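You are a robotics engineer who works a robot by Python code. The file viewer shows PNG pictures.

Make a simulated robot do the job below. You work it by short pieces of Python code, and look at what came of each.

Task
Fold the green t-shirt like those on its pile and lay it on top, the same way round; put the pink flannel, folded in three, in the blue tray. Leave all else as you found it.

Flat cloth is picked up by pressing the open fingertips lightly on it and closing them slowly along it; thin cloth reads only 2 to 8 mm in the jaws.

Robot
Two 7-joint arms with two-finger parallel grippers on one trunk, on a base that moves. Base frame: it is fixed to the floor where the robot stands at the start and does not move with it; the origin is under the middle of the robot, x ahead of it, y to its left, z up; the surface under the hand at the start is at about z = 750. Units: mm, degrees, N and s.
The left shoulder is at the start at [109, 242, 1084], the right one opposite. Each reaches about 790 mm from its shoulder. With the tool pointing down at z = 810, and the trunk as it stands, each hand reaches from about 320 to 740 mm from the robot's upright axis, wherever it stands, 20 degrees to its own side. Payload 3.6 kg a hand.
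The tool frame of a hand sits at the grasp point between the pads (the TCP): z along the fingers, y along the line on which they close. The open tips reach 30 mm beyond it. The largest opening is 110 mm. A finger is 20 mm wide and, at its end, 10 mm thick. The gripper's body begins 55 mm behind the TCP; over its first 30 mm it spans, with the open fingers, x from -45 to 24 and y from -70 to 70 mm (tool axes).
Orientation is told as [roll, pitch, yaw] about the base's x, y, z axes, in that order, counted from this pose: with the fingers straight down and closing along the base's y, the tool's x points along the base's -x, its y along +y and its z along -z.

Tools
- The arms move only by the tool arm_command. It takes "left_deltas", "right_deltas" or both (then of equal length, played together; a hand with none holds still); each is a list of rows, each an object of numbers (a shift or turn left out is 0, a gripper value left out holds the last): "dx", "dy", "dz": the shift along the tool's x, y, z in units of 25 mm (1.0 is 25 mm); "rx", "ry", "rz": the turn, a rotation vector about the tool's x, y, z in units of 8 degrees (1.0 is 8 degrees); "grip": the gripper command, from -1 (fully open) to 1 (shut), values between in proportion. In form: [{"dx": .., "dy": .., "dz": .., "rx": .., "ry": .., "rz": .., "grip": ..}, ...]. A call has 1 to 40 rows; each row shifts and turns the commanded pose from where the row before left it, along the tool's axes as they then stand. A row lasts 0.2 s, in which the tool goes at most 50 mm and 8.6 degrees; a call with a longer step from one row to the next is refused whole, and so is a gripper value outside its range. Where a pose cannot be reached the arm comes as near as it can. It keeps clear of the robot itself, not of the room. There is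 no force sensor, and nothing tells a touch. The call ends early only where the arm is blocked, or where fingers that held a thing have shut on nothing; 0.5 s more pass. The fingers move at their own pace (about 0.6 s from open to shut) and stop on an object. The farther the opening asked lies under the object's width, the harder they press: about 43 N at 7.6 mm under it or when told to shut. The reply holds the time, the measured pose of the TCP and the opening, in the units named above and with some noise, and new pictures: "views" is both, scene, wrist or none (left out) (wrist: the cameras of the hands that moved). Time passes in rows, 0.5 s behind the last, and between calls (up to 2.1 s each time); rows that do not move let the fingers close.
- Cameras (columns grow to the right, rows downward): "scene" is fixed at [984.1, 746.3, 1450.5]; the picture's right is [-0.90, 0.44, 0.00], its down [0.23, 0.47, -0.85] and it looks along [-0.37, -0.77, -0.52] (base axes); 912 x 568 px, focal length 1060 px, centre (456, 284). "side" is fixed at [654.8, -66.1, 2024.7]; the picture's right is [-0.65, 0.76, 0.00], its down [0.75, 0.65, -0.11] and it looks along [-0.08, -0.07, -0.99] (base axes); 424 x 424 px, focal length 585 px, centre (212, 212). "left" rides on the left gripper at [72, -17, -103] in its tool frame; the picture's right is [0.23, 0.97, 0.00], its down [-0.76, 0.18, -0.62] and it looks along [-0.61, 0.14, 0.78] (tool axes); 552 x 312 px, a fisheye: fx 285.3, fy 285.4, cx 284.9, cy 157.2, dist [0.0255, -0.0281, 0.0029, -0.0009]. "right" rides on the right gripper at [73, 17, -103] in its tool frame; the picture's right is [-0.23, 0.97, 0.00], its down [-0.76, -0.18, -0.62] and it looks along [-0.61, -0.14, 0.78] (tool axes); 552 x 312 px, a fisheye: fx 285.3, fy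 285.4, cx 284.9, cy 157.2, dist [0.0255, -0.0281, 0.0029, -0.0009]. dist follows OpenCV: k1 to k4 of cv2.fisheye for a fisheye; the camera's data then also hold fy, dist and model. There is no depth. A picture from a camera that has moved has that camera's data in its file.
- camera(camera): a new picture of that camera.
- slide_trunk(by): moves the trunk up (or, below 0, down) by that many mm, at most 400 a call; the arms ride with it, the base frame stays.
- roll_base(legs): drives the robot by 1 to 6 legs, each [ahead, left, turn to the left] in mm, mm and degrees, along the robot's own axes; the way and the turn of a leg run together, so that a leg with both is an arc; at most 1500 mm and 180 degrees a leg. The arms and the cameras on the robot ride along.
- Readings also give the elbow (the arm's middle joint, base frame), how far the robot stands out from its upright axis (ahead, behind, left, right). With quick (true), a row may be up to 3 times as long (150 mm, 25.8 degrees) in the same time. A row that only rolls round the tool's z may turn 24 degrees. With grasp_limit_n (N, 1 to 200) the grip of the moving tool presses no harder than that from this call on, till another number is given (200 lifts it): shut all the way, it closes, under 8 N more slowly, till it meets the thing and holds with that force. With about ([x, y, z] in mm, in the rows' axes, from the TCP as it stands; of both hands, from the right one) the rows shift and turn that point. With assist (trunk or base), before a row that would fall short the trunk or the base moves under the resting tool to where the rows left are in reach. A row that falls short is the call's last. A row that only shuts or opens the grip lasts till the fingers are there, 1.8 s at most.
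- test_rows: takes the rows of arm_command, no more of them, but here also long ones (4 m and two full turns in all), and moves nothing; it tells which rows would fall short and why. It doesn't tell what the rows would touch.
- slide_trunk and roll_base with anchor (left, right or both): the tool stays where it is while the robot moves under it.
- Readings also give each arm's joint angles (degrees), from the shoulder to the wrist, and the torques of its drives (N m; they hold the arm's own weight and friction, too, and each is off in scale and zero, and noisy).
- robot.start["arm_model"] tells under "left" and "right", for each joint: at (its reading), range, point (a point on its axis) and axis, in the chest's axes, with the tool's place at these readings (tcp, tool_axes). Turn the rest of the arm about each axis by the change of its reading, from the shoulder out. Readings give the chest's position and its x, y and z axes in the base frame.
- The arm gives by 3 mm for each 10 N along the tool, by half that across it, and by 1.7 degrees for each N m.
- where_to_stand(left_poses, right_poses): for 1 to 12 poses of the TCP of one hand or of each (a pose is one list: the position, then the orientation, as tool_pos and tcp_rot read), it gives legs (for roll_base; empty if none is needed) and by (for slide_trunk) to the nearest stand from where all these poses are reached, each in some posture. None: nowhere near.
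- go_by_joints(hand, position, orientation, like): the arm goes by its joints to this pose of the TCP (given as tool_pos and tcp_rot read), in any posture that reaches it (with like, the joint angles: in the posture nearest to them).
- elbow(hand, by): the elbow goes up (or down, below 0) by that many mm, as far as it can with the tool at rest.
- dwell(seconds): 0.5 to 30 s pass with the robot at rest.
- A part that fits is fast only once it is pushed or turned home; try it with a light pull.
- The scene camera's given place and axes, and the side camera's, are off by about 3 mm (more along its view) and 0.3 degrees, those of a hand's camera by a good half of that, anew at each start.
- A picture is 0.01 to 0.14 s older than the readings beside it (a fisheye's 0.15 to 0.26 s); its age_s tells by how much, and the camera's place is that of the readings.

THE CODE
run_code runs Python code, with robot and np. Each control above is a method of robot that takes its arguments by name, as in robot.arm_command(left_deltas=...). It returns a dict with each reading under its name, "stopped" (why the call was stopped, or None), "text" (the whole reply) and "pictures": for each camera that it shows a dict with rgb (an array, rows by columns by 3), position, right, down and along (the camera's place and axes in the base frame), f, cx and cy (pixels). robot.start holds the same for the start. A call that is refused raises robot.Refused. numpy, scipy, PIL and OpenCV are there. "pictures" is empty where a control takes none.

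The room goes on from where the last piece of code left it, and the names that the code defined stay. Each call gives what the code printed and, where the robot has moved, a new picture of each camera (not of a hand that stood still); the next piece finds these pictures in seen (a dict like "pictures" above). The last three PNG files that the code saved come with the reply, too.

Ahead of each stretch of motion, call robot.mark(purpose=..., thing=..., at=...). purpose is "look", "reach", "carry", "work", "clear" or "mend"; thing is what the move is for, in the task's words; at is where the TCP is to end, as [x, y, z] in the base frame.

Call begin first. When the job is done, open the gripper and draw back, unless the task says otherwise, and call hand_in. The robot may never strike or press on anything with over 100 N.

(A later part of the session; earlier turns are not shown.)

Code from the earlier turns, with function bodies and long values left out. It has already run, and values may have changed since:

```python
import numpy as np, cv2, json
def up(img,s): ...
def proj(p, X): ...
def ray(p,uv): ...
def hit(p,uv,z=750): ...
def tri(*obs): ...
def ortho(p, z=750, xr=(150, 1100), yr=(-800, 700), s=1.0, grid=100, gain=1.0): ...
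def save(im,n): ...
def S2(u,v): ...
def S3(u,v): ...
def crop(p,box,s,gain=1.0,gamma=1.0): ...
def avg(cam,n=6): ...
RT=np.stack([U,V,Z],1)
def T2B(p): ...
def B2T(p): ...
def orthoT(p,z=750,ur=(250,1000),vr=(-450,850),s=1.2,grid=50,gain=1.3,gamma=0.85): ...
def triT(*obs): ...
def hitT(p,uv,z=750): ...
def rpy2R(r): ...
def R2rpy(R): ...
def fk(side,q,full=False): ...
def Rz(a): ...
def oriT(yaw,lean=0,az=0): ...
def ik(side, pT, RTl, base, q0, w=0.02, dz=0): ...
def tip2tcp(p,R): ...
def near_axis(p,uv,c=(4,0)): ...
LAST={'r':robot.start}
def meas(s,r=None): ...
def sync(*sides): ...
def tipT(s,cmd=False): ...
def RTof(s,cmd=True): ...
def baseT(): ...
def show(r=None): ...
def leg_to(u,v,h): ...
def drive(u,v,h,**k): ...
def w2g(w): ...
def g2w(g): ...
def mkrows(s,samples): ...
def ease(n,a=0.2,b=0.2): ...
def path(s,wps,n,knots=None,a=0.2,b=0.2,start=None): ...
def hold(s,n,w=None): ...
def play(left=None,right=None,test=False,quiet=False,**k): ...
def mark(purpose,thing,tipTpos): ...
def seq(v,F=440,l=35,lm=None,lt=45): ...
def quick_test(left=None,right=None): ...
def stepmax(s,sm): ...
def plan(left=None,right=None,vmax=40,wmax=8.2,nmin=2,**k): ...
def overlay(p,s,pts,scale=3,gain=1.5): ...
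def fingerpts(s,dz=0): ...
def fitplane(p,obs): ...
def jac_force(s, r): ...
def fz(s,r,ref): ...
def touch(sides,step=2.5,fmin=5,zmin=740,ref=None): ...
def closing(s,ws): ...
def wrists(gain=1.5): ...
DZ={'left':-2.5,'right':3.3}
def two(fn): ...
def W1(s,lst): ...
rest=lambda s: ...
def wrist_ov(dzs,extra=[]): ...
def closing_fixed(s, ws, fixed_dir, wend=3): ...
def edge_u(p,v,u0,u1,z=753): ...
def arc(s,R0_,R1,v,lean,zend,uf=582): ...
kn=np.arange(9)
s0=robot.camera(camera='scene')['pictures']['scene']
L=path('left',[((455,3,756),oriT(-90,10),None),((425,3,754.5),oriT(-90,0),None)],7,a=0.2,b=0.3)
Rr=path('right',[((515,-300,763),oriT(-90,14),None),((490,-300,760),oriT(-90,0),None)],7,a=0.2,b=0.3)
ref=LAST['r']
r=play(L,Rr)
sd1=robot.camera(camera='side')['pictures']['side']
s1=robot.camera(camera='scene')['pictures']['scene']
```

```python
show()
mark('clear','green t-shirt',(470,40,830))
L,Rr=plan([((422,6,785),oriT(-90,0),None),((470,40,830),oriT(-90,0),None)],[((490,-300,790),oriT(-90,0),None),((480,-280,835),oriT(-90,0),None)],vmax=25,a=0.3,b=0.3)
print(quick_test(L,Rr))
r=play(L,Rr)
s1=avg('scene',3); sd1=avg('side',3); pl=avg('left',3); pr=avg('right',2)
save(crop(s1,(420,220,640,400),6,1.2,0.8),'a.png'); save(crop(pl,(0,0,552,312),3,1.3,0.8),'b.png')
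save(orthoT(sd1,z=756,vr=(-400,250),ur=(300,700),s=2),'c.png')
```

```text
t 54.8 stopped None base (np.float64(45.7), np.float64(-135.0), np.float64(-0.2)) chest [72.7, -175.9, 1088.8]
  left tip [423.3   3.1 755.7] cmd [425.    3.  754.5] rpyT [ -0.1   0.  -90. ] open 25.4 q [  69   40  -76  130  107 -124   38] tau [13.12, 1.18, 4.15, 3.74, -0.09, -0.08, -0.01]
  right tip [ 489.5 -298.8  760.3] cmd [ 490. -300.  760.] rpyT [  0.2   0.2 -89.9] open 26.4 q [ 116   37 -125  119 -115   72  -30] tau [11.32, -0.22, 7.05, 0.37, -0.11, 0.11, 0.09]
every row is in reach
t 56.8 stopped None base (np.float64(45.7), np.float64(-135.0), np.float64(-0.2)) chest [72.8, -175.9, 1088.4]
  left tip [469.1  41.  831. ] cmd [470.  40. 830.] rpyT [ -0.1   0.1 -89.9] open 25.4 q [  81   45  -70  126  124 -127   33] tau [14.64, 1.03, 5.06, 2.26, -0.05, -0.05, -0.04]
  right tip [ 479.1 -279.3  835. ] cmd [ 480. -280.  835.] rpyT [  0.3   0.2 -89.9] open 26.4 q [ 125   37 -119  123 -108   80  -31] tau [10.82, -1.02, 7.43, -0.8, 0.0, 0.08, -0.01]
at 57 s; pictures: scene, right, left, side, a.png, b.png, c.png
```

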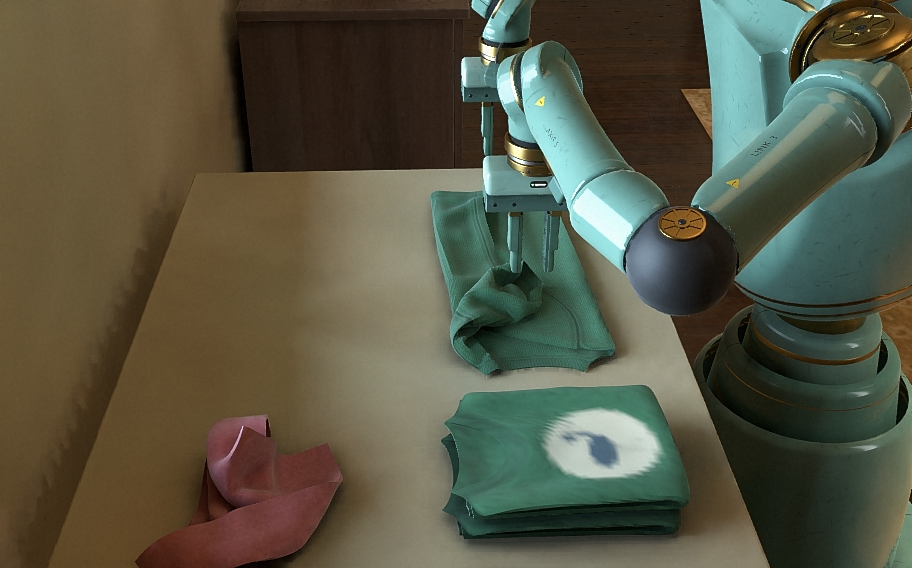

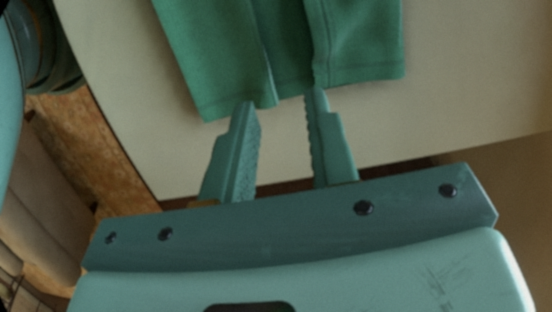

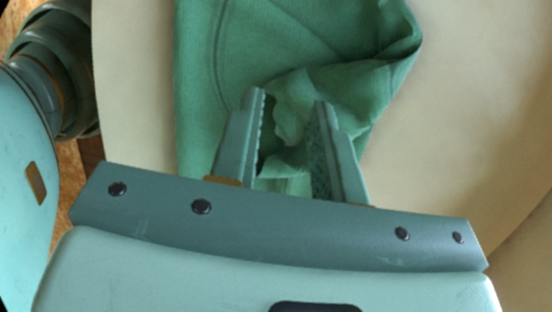

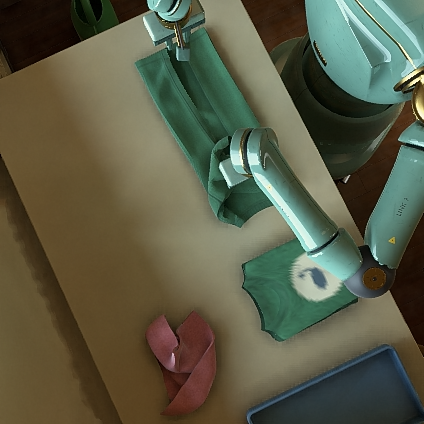

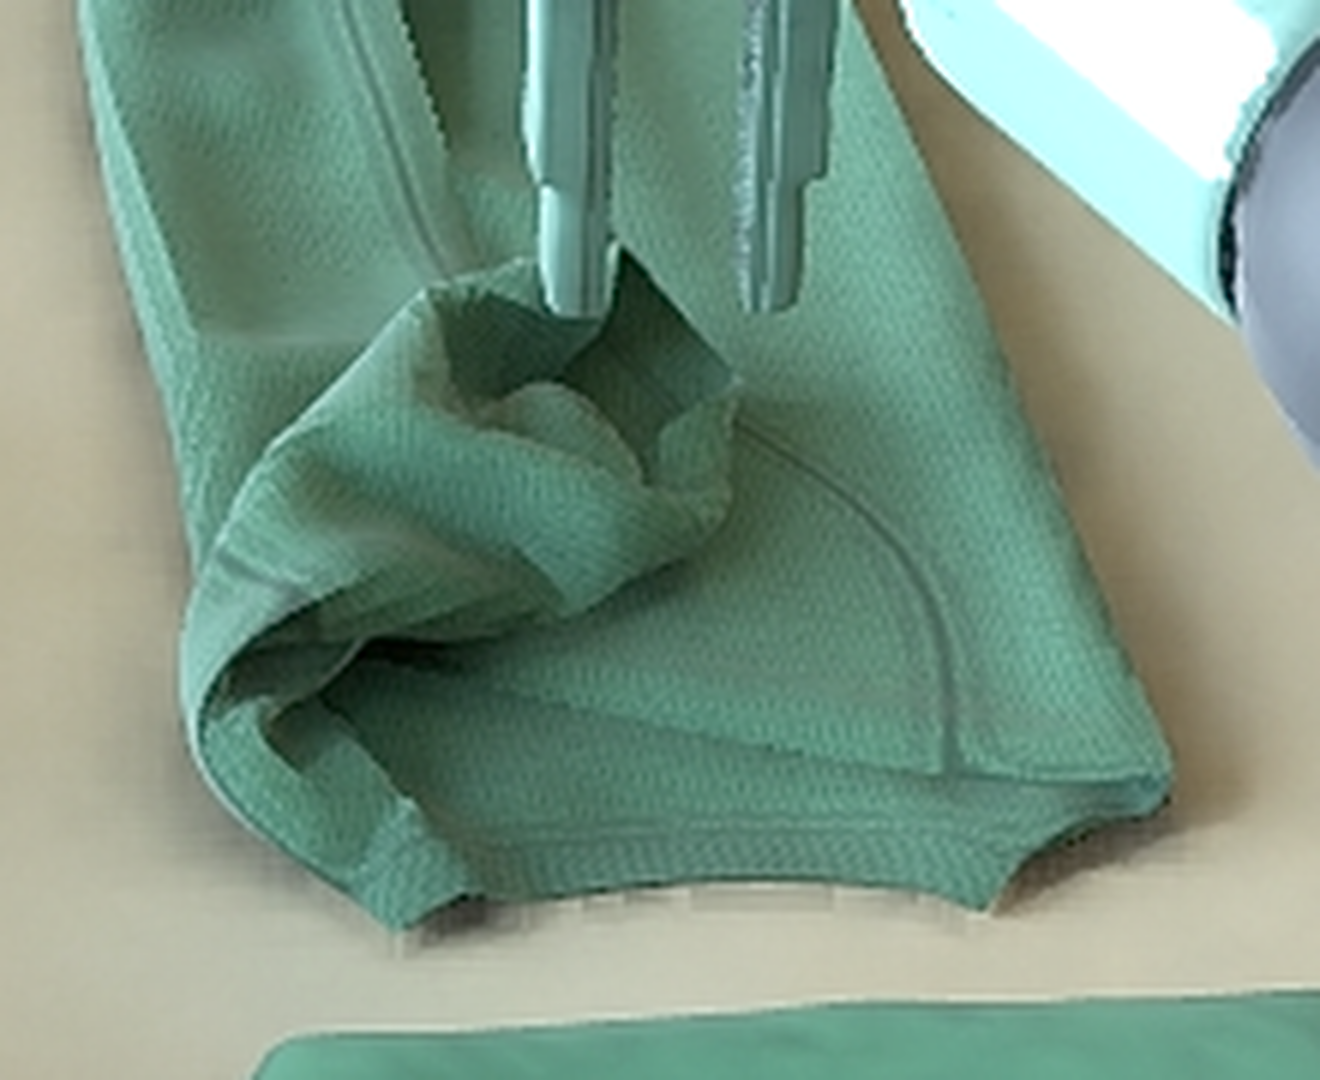

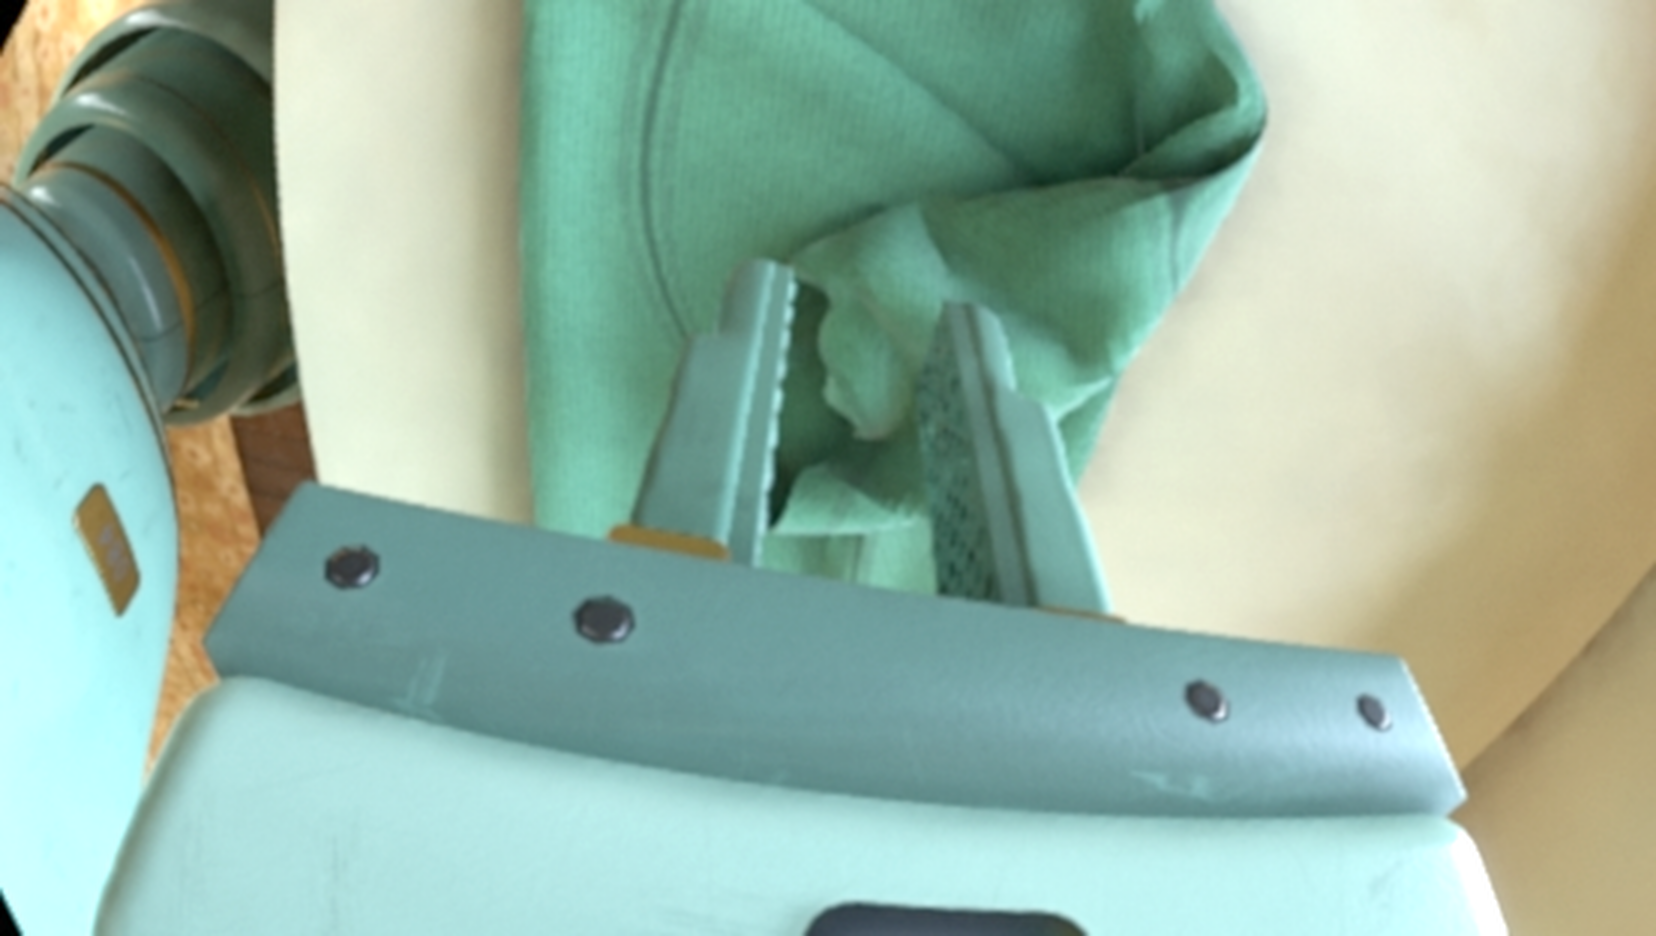

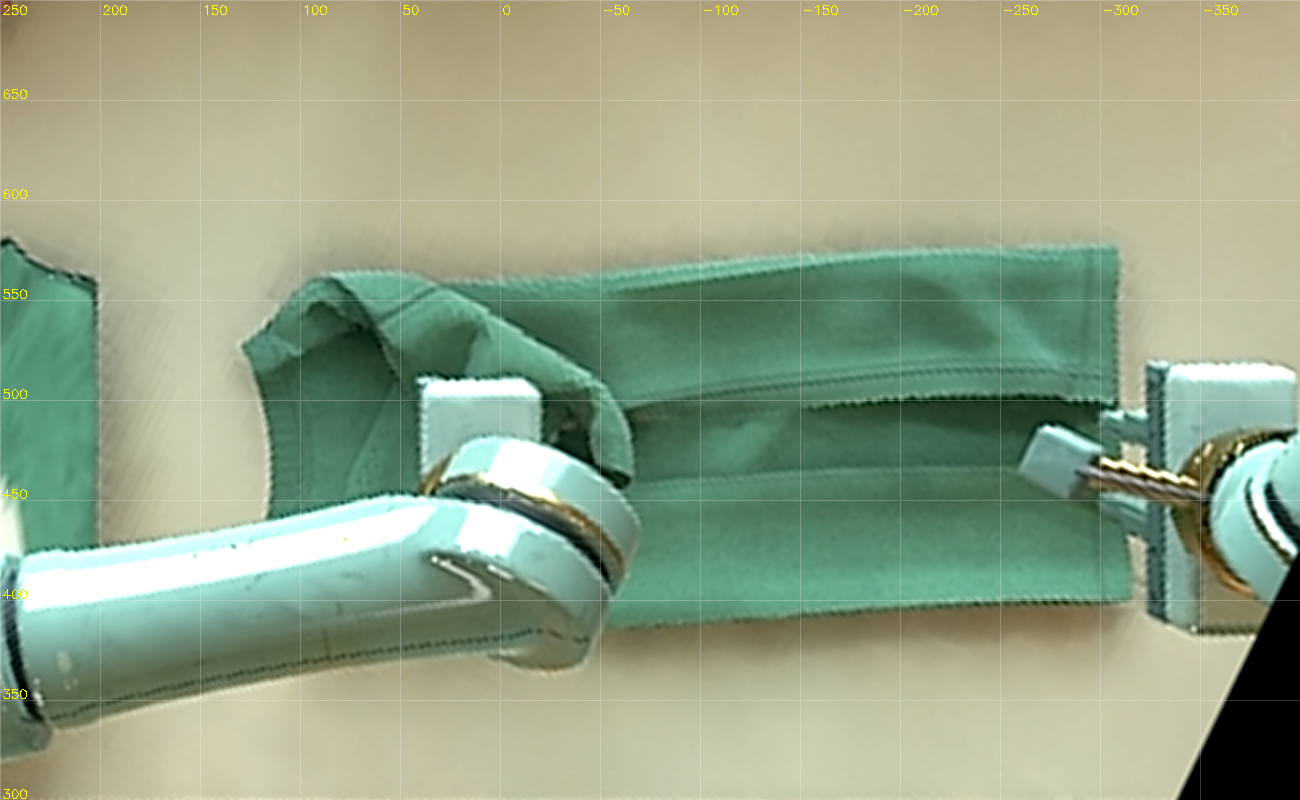

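```python
def C6(u,v,o=(420,220),s=6): return (o[0]+(u+.5)/s-.5,o[1]+(v+.5)/s-.5)
for n,a,b in [('A low corner',(620,245),(775,530)),('B',(430,290),(1050,415)),('flap end',(545,385),(870,435)),('flap near',(640,460),(822,335)),('E',(570,612),(920,205)),('F',(722,520),(795,255)),('shoulder loop',(195,740),(1265,110)),('armhole',(300,595),(1178,200))]:
    print(n,triT((s1,C6(*a)),(pl,S3(*b))))
# epipolar helper: draw rays of left-cam points in the scene crop
im=crop(s1,(420,220,640,400),6,1.2,0.8)
for b,c in [((870,435),(255,0,0)),((822,335),(255,255,0)),((830,400),(0,255,255)),((795,255),(255,0,255))]:
    for z in range(755,805,5):
        X=hit(pl,S3(*b),z); uv=(proj(s1,X)-np.array([420,220])+.5)*6-.5
        cv2.circle(im,tuple(np.round(uv).astype(int)),3 if z%10 else 5,c,1)
    print(b,[hitT(pl,S3(*b),z) for z in (760,780)])
save(im,'a.png'); save(crop(pl,(220,40,400,200),8,1.5,0.8),'b.png')
```

```text
A low corner (array([470.4, -48.2, 790.5]), array([3.3, 3.3]))
B (array([516.3,  25.9, 824.3]), array([3.3, 3.3]))
flap end (array([489.6, -20.5, 775.2]), array([1.6, 1.6]))
flap near (array([471.6,   5.9, 773.2]), array([2.8, 2.8]))
E (array([488.6,  41.6, 761. ]), array([2.9, 2.9]))
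F (array([459.1,  26.8, 772.8]), array([1.2, 1.2]))
shoulder loop (array([564.2,  92.4, 766.9]), array([3.6, 3.6]))
armhole (array([543.4,  66.2, 782. ]), array([3.1, 3.1]))
(870, 435) [array([490.9, -30.1, 760. ]), array([487.2, -16.1, 780. ])]
(822, 335) [array([ 4.701e+02, -4.000e-01,  7.600e+02]), array([468.4,  10.7, 780. ])]
(830, 400) [array([476.7, -20.7, 760. ]), array([474.4,  -7.6, 780. ])]
(795, 255) [array([458.2,  21.4, 760. ]), array([457.7,  30.4, 780. ])]
at 57 s; pictures: a.png, b.png
```

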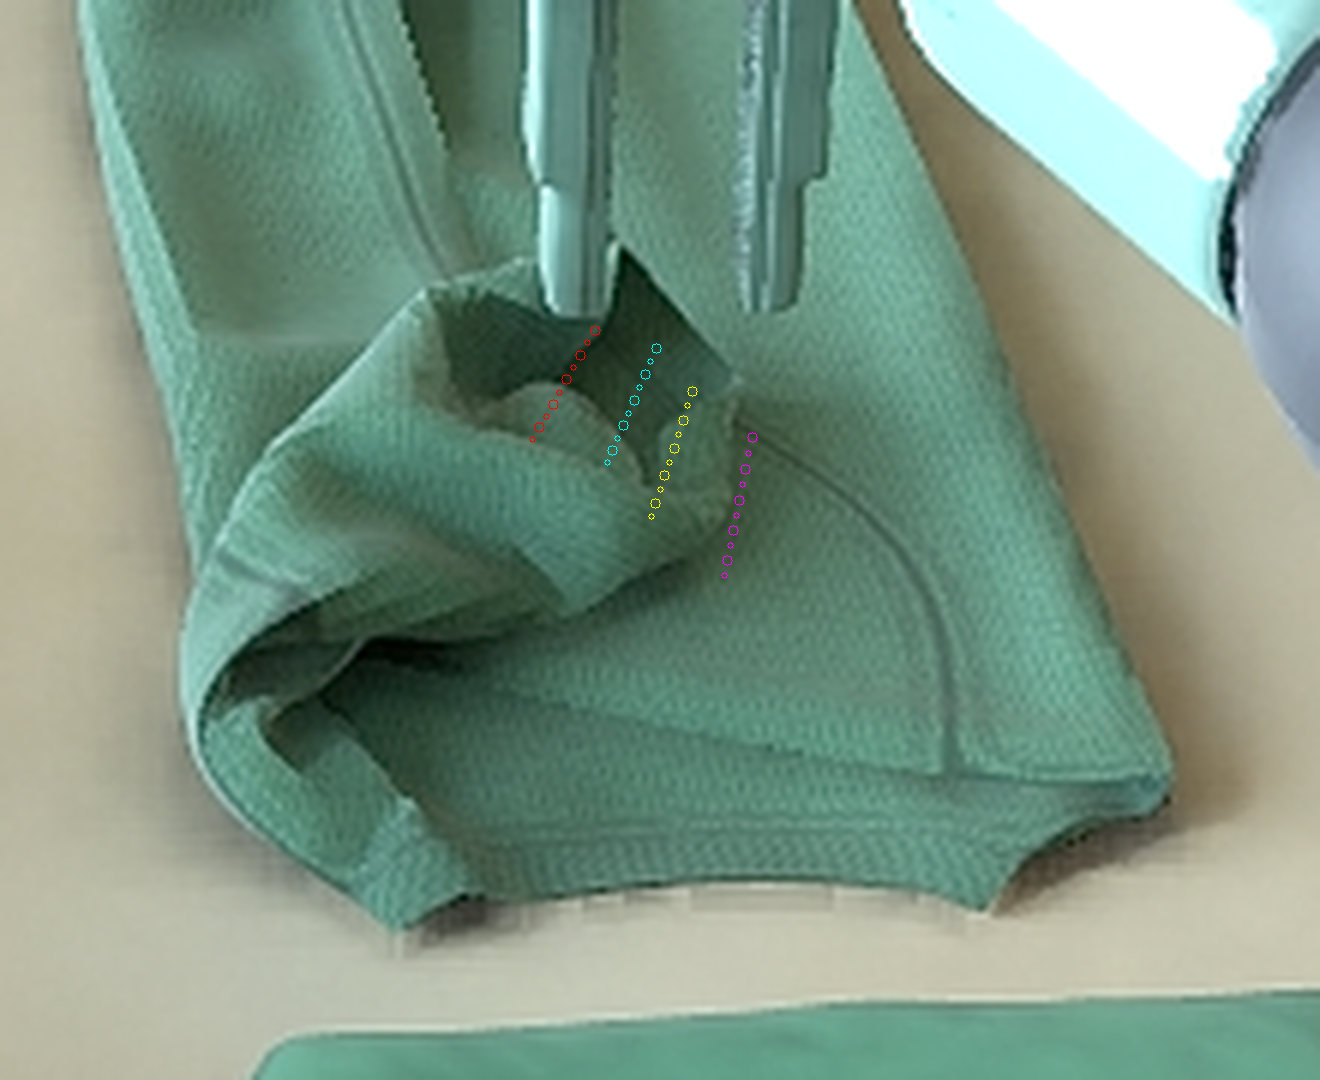

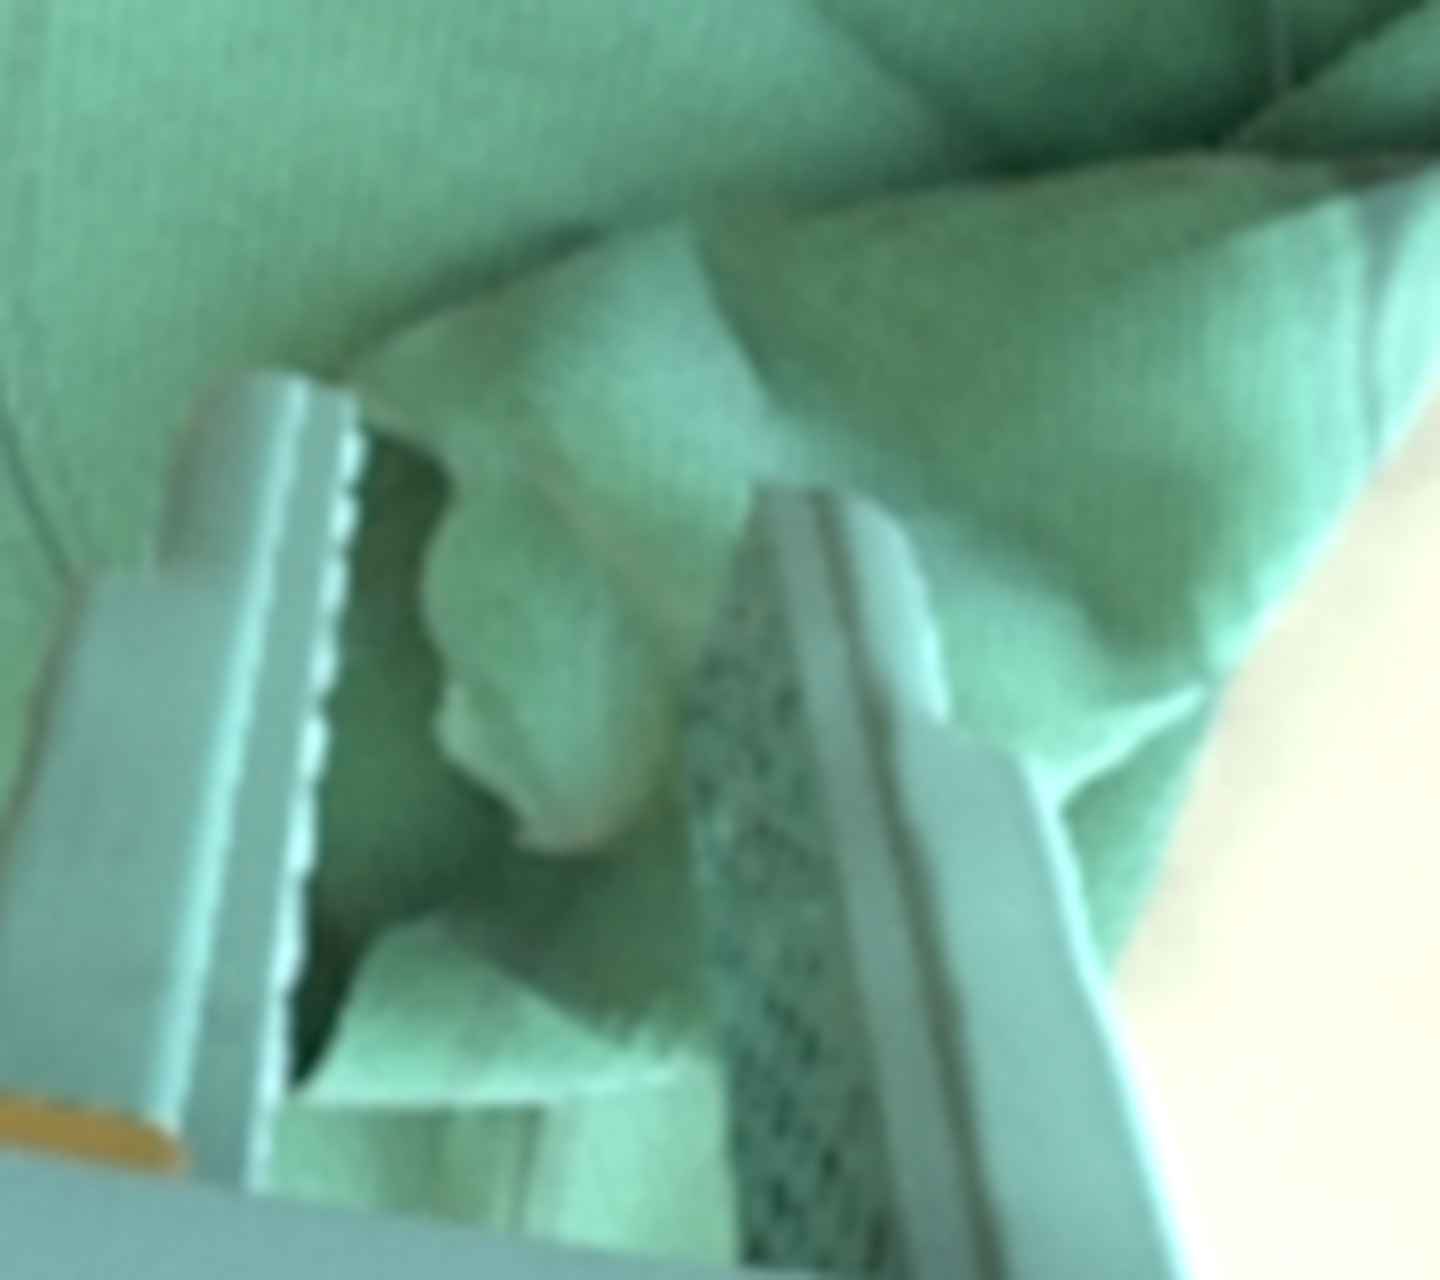

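```python
mark('mend','green t-shirt',(483,-5,766))
L,_=plan([((482,-2,812),oriT(-90,0),34),((483,-5,765),oriT(-90,0),34)],None,vmax=18,a=0.3,b=0.4)
r=play(L,None,quiet=True)
p0=robot.camera(camera='left')['pictures']['left']; s0=robot.camera(camera='scene')['pictures']['scene']
save(crop(s0,(420,220,640,400),5,1.2,0.8),'a.png'); save(crop(p0,(0,0,552,312),2,1.3,0.8),'b.png'); show()
```

```text
t 58.8 stopped None base (np.float64(45.7), np.float64(-135.0), np.float64(-0.2)) chest [72.8, -176.0, 1088.7]
  left tip [482.5  -4.6 765.9] cmd [483.  -5. 765.] rpyT [ -0.1   0.1 -90.1] open 34.6 q [  72   35  -72  118  110 -125   30] tau [14.13, 1.43, 5.0, 4.13, -0.25, 0.1, -0.08]
  right tip [ 479.8 -279.1  835.4] cmd [ 480. -280.  835.] rpyT [  0.3   0.2 -89.9] open 26.4 q [ 125   36 -119  123 -108   80  -31] tau [10.6, -0.9, 7.16, -0.63, -0.09, 0.0, 0.07]
at 59 s; pictures: scene, left, side, a.png, b.png
```

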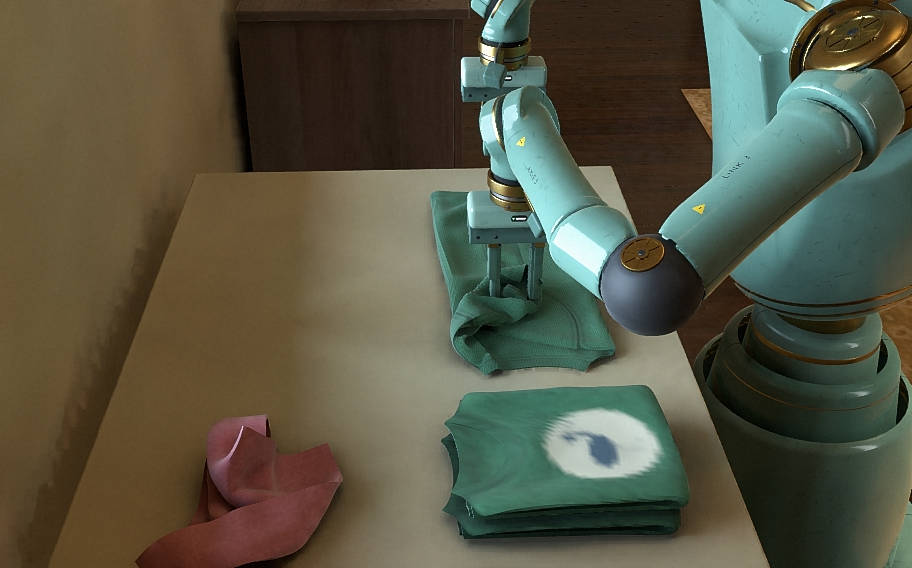

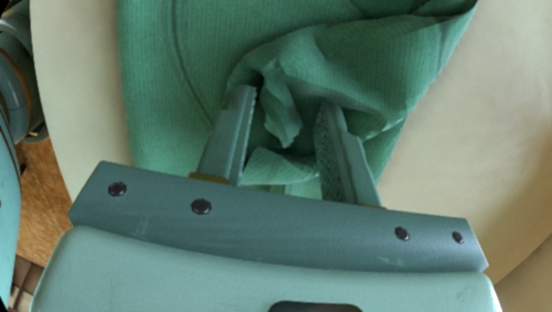

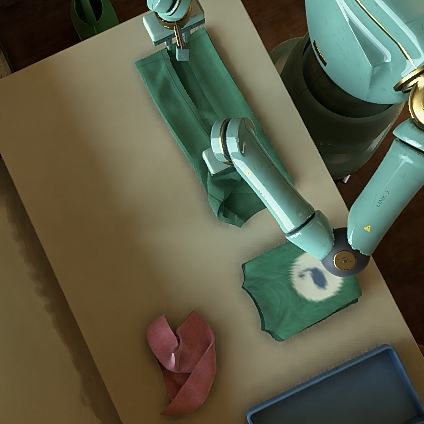

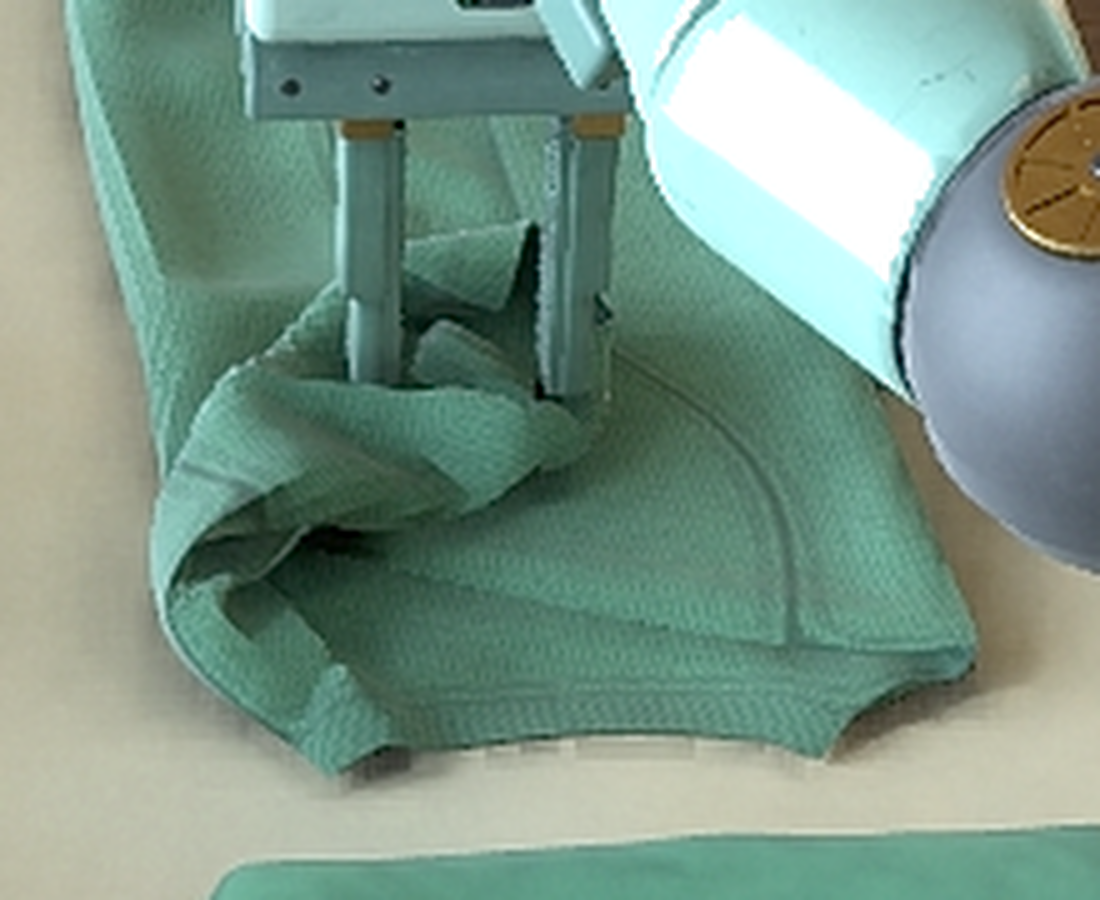

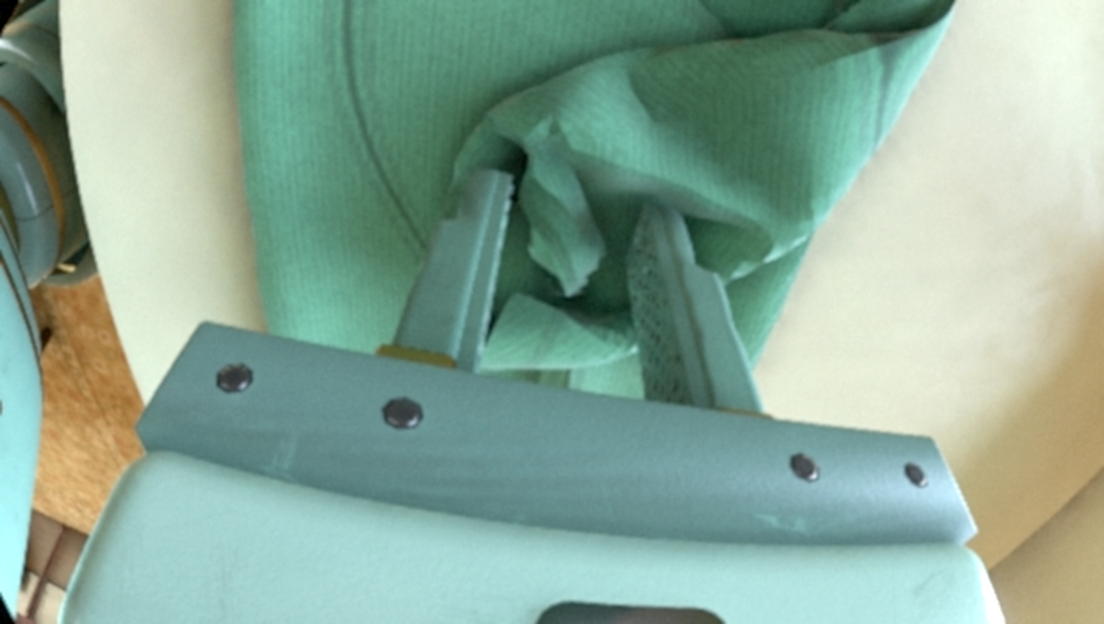

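```python
r=play(closing('left',[26,18,10,0]),None)
L,_=plan([((472,0,788),oriT(-90,3),None),((432,12,790),oriT(-90,8),None)],None,vmax=14,a=0.3,b=0.3)
print(quick_test(L,None))
r=play(L,None)
p0=robot.camera(camera='left')['pictures']['left']; s0=robot.camera(camera='scene')['pictures']['scene']
save(crop(s0,(420,220,640,400),5,1.2,0.8),'a.png'); save(crop(p0,(0,0,552,312),2,1.3,0.8),'b.png')
save(orthoT(robot.camera(camera='side')['pictures']['side'],z=756,vr=(-400,250),ur=(300,700),s=2),'c.png')
```

```text
t 65.2 stopped None base (np.float64(45.7), np.float64(-135.0), np.float64(-0.2)) chest [72.8, -175.9, 1088.7]
  left tip [482.4  -4.4 765.8] cmd [483.  -5. 765.] rpyT [ -0.2   0.1 -90.1] open 2.6 q [  72   35  -72  118  110 -125   30] tau [14.82, 1.04, 5.0, 3.98, -0.17, 0.03, -0.03]
  right tip [ 479.8 -279.   835.4] cmd [ 480. -280.  835.] rpyT [  0.3   0.2 -89.9] open 26.4 q [ 125   36 -119  123 -108   80  -31] tau [10.96, -0.53, 7.14, -0.52, -0.06, 0.04, 0.03]
every row is in reach
t 67.3 stopped None base (np.float64(45.7), np.float64(-135.0), np.float64(-0.2)) chest [72.7, -175.9, 1088.9]
  left tip [430.9  13.  790.7] cmd [432.  12. 790.] rpyT [  7.9  -0.2 -90.1] open 2.6 q [  73   42  -75  137  106 -127   43] tau [13.14, 1.09, 4.01, 3.75, -0.23, -0.13, -0.03]
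  right tip [ 479.4 -279.2  834.7] cmd [ 480. -280.  835.] rpyT [  0.2  -0.3 -89.9] open 26.4 q [ 125   36 -119  123 -108   80  -31] tau [10.91, -0.45, 7.2, -0.59, -0.05, 0.01, 0.07]
at 69 s; pictures: scene, left, side, a.png, b.png, c.png
```

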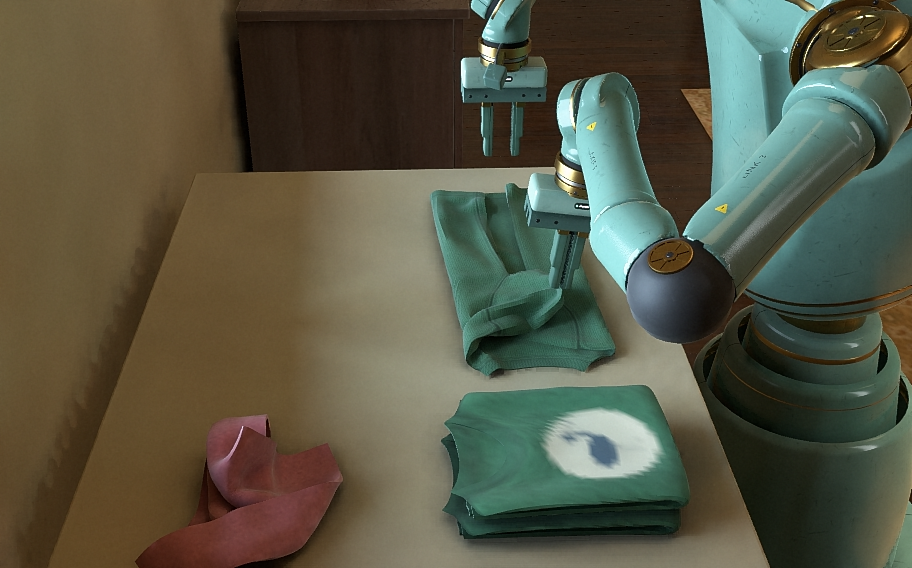

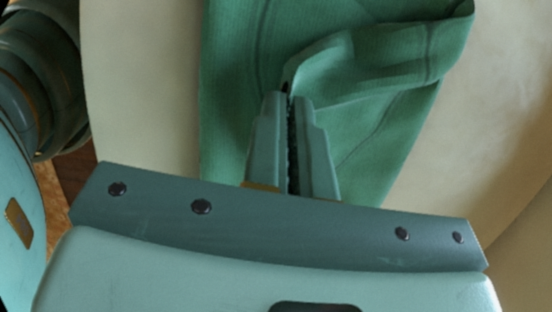

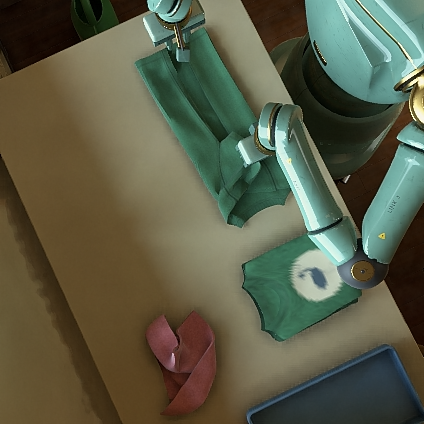

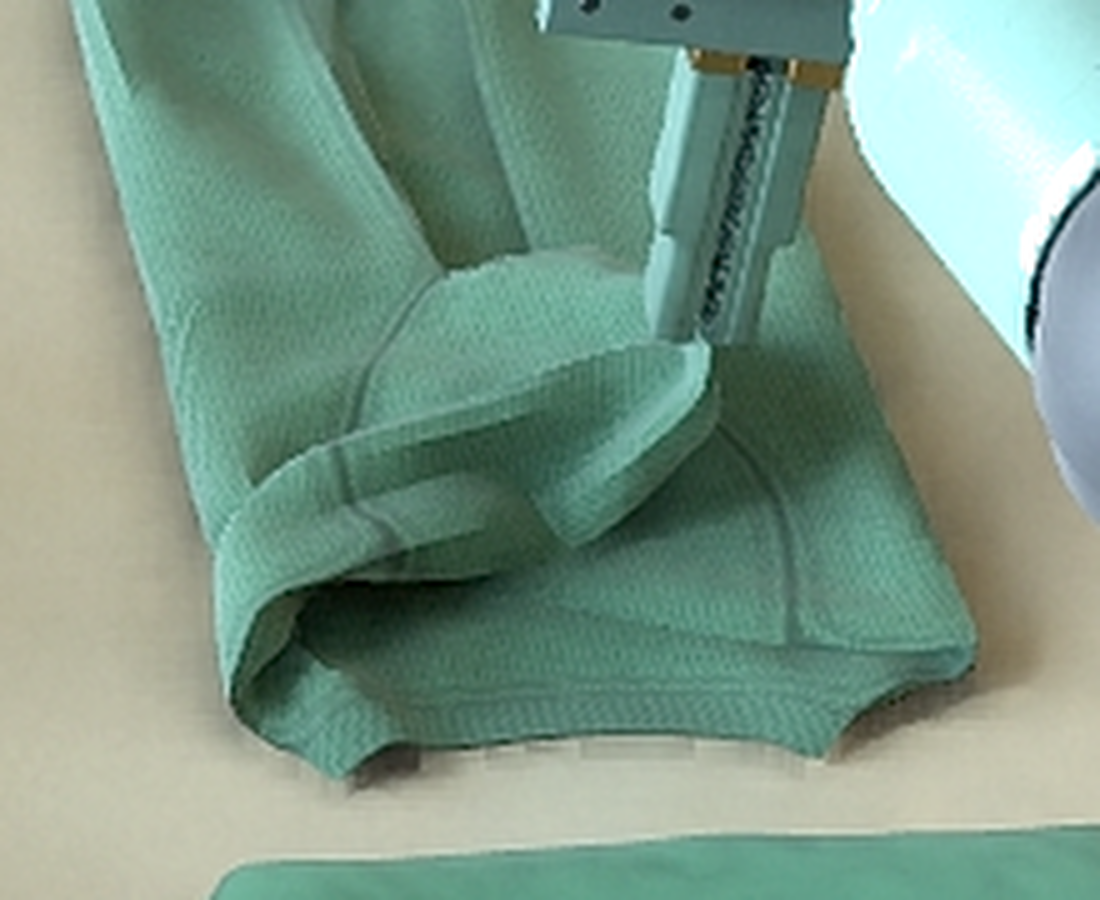

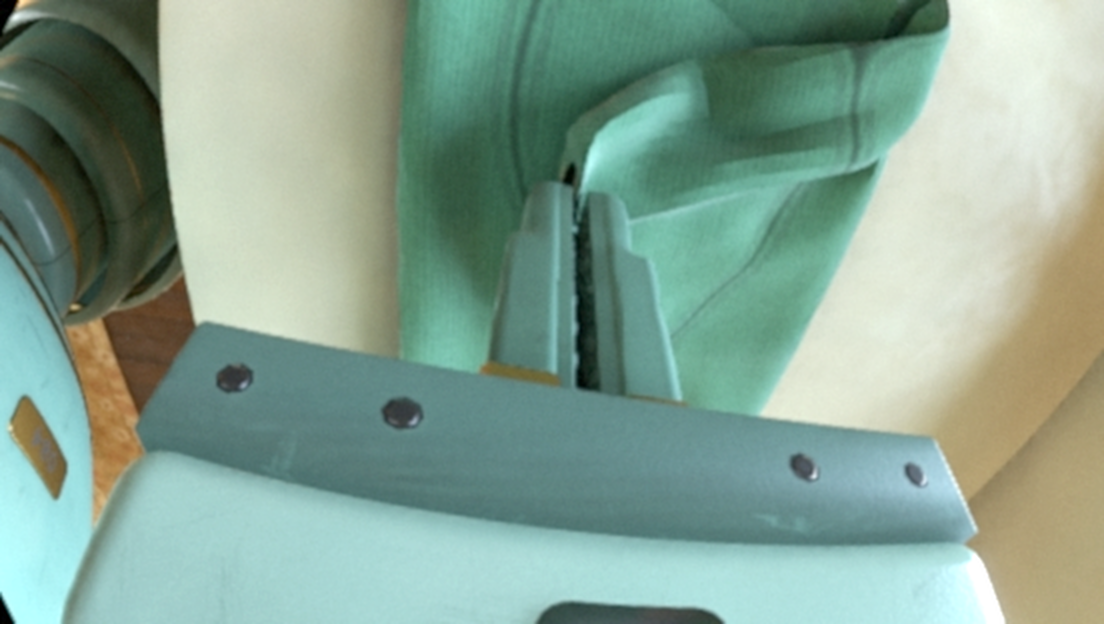

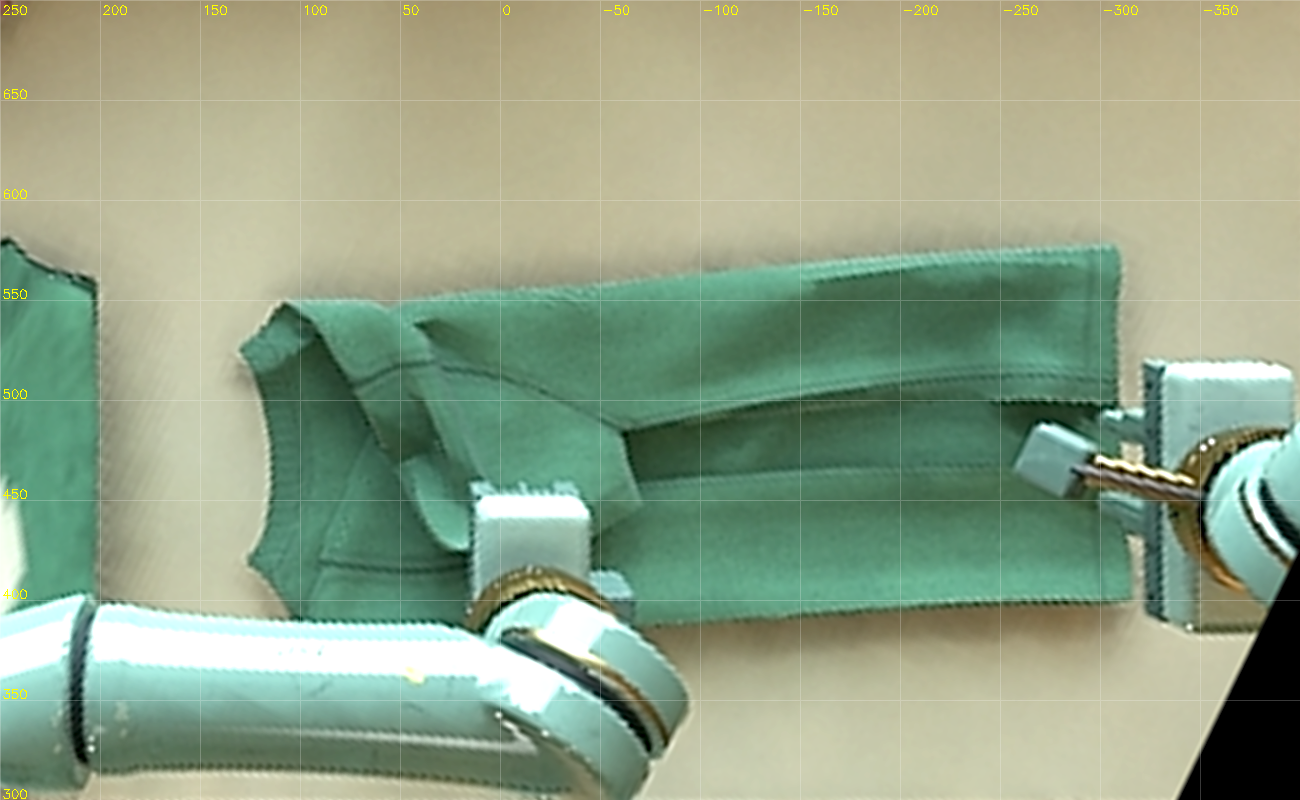

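```python
L,_=plan([((430,20,759),oriT(-90,14),None)],None,vmax=12,a=0.3,b=0.4)
print(quick_test(L,None))
r=play(L,None,quiet=True)
mark('clear','green t-shirt',(430,40,820))
r=play(closing('left',[14,24])+path('left',[((418,22,764),oriT(-90,8),None),((412,30,790),oriT(-90,3),None),((440,75,825),oriT(-90,0),None)],7,a=0.3,b=0.3),None)
p0=robot.camera(camera='left')['pictures']['left']; s0=robot.camera(camera='scene')['pictures']['scene']
save(crop(s0,(420,220,640,400),5,1.2,0.8),'a.png'); save(crop(p0,(0,0,552,312),2,1.3,0.8),'b.png')
save(orthoT(robot.camera(camera='side')['pictures']['side'],z=756,vr=(-400,250),ur=(300,700),s=2),'c.png')
```

```text
every row is in reach
t 73.4 stopped None base (np.float64(45.7), np.float64(-135.0), np.float64(-0.2)) chest [72.8, -175.9, 1088.5]
  left tip [439.1  76.  825.9] cmd [440.  75. 825.] rpyT [  0.1  -0.1 -89.8] open 23.8 q [  77   54  -68  134  122 -125   30] tau [12.16, 3.08, 4.47, 2.71, -0.26, 0.05, -0.01]
  right tip [ 479.4 -279.2  834.8] cmd [ 480. -280.  835.] rpyT [  0.2  -0.2 -89.9] open 26.4 q [ 125   36 -119  123 -108   80  -31] tau [10.69, -0.77, 7.17, -0.65, -0.06, 0.03, 0.05]
at 73 s; pictures: scene, left, side, a.png, b.png, c.png
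```

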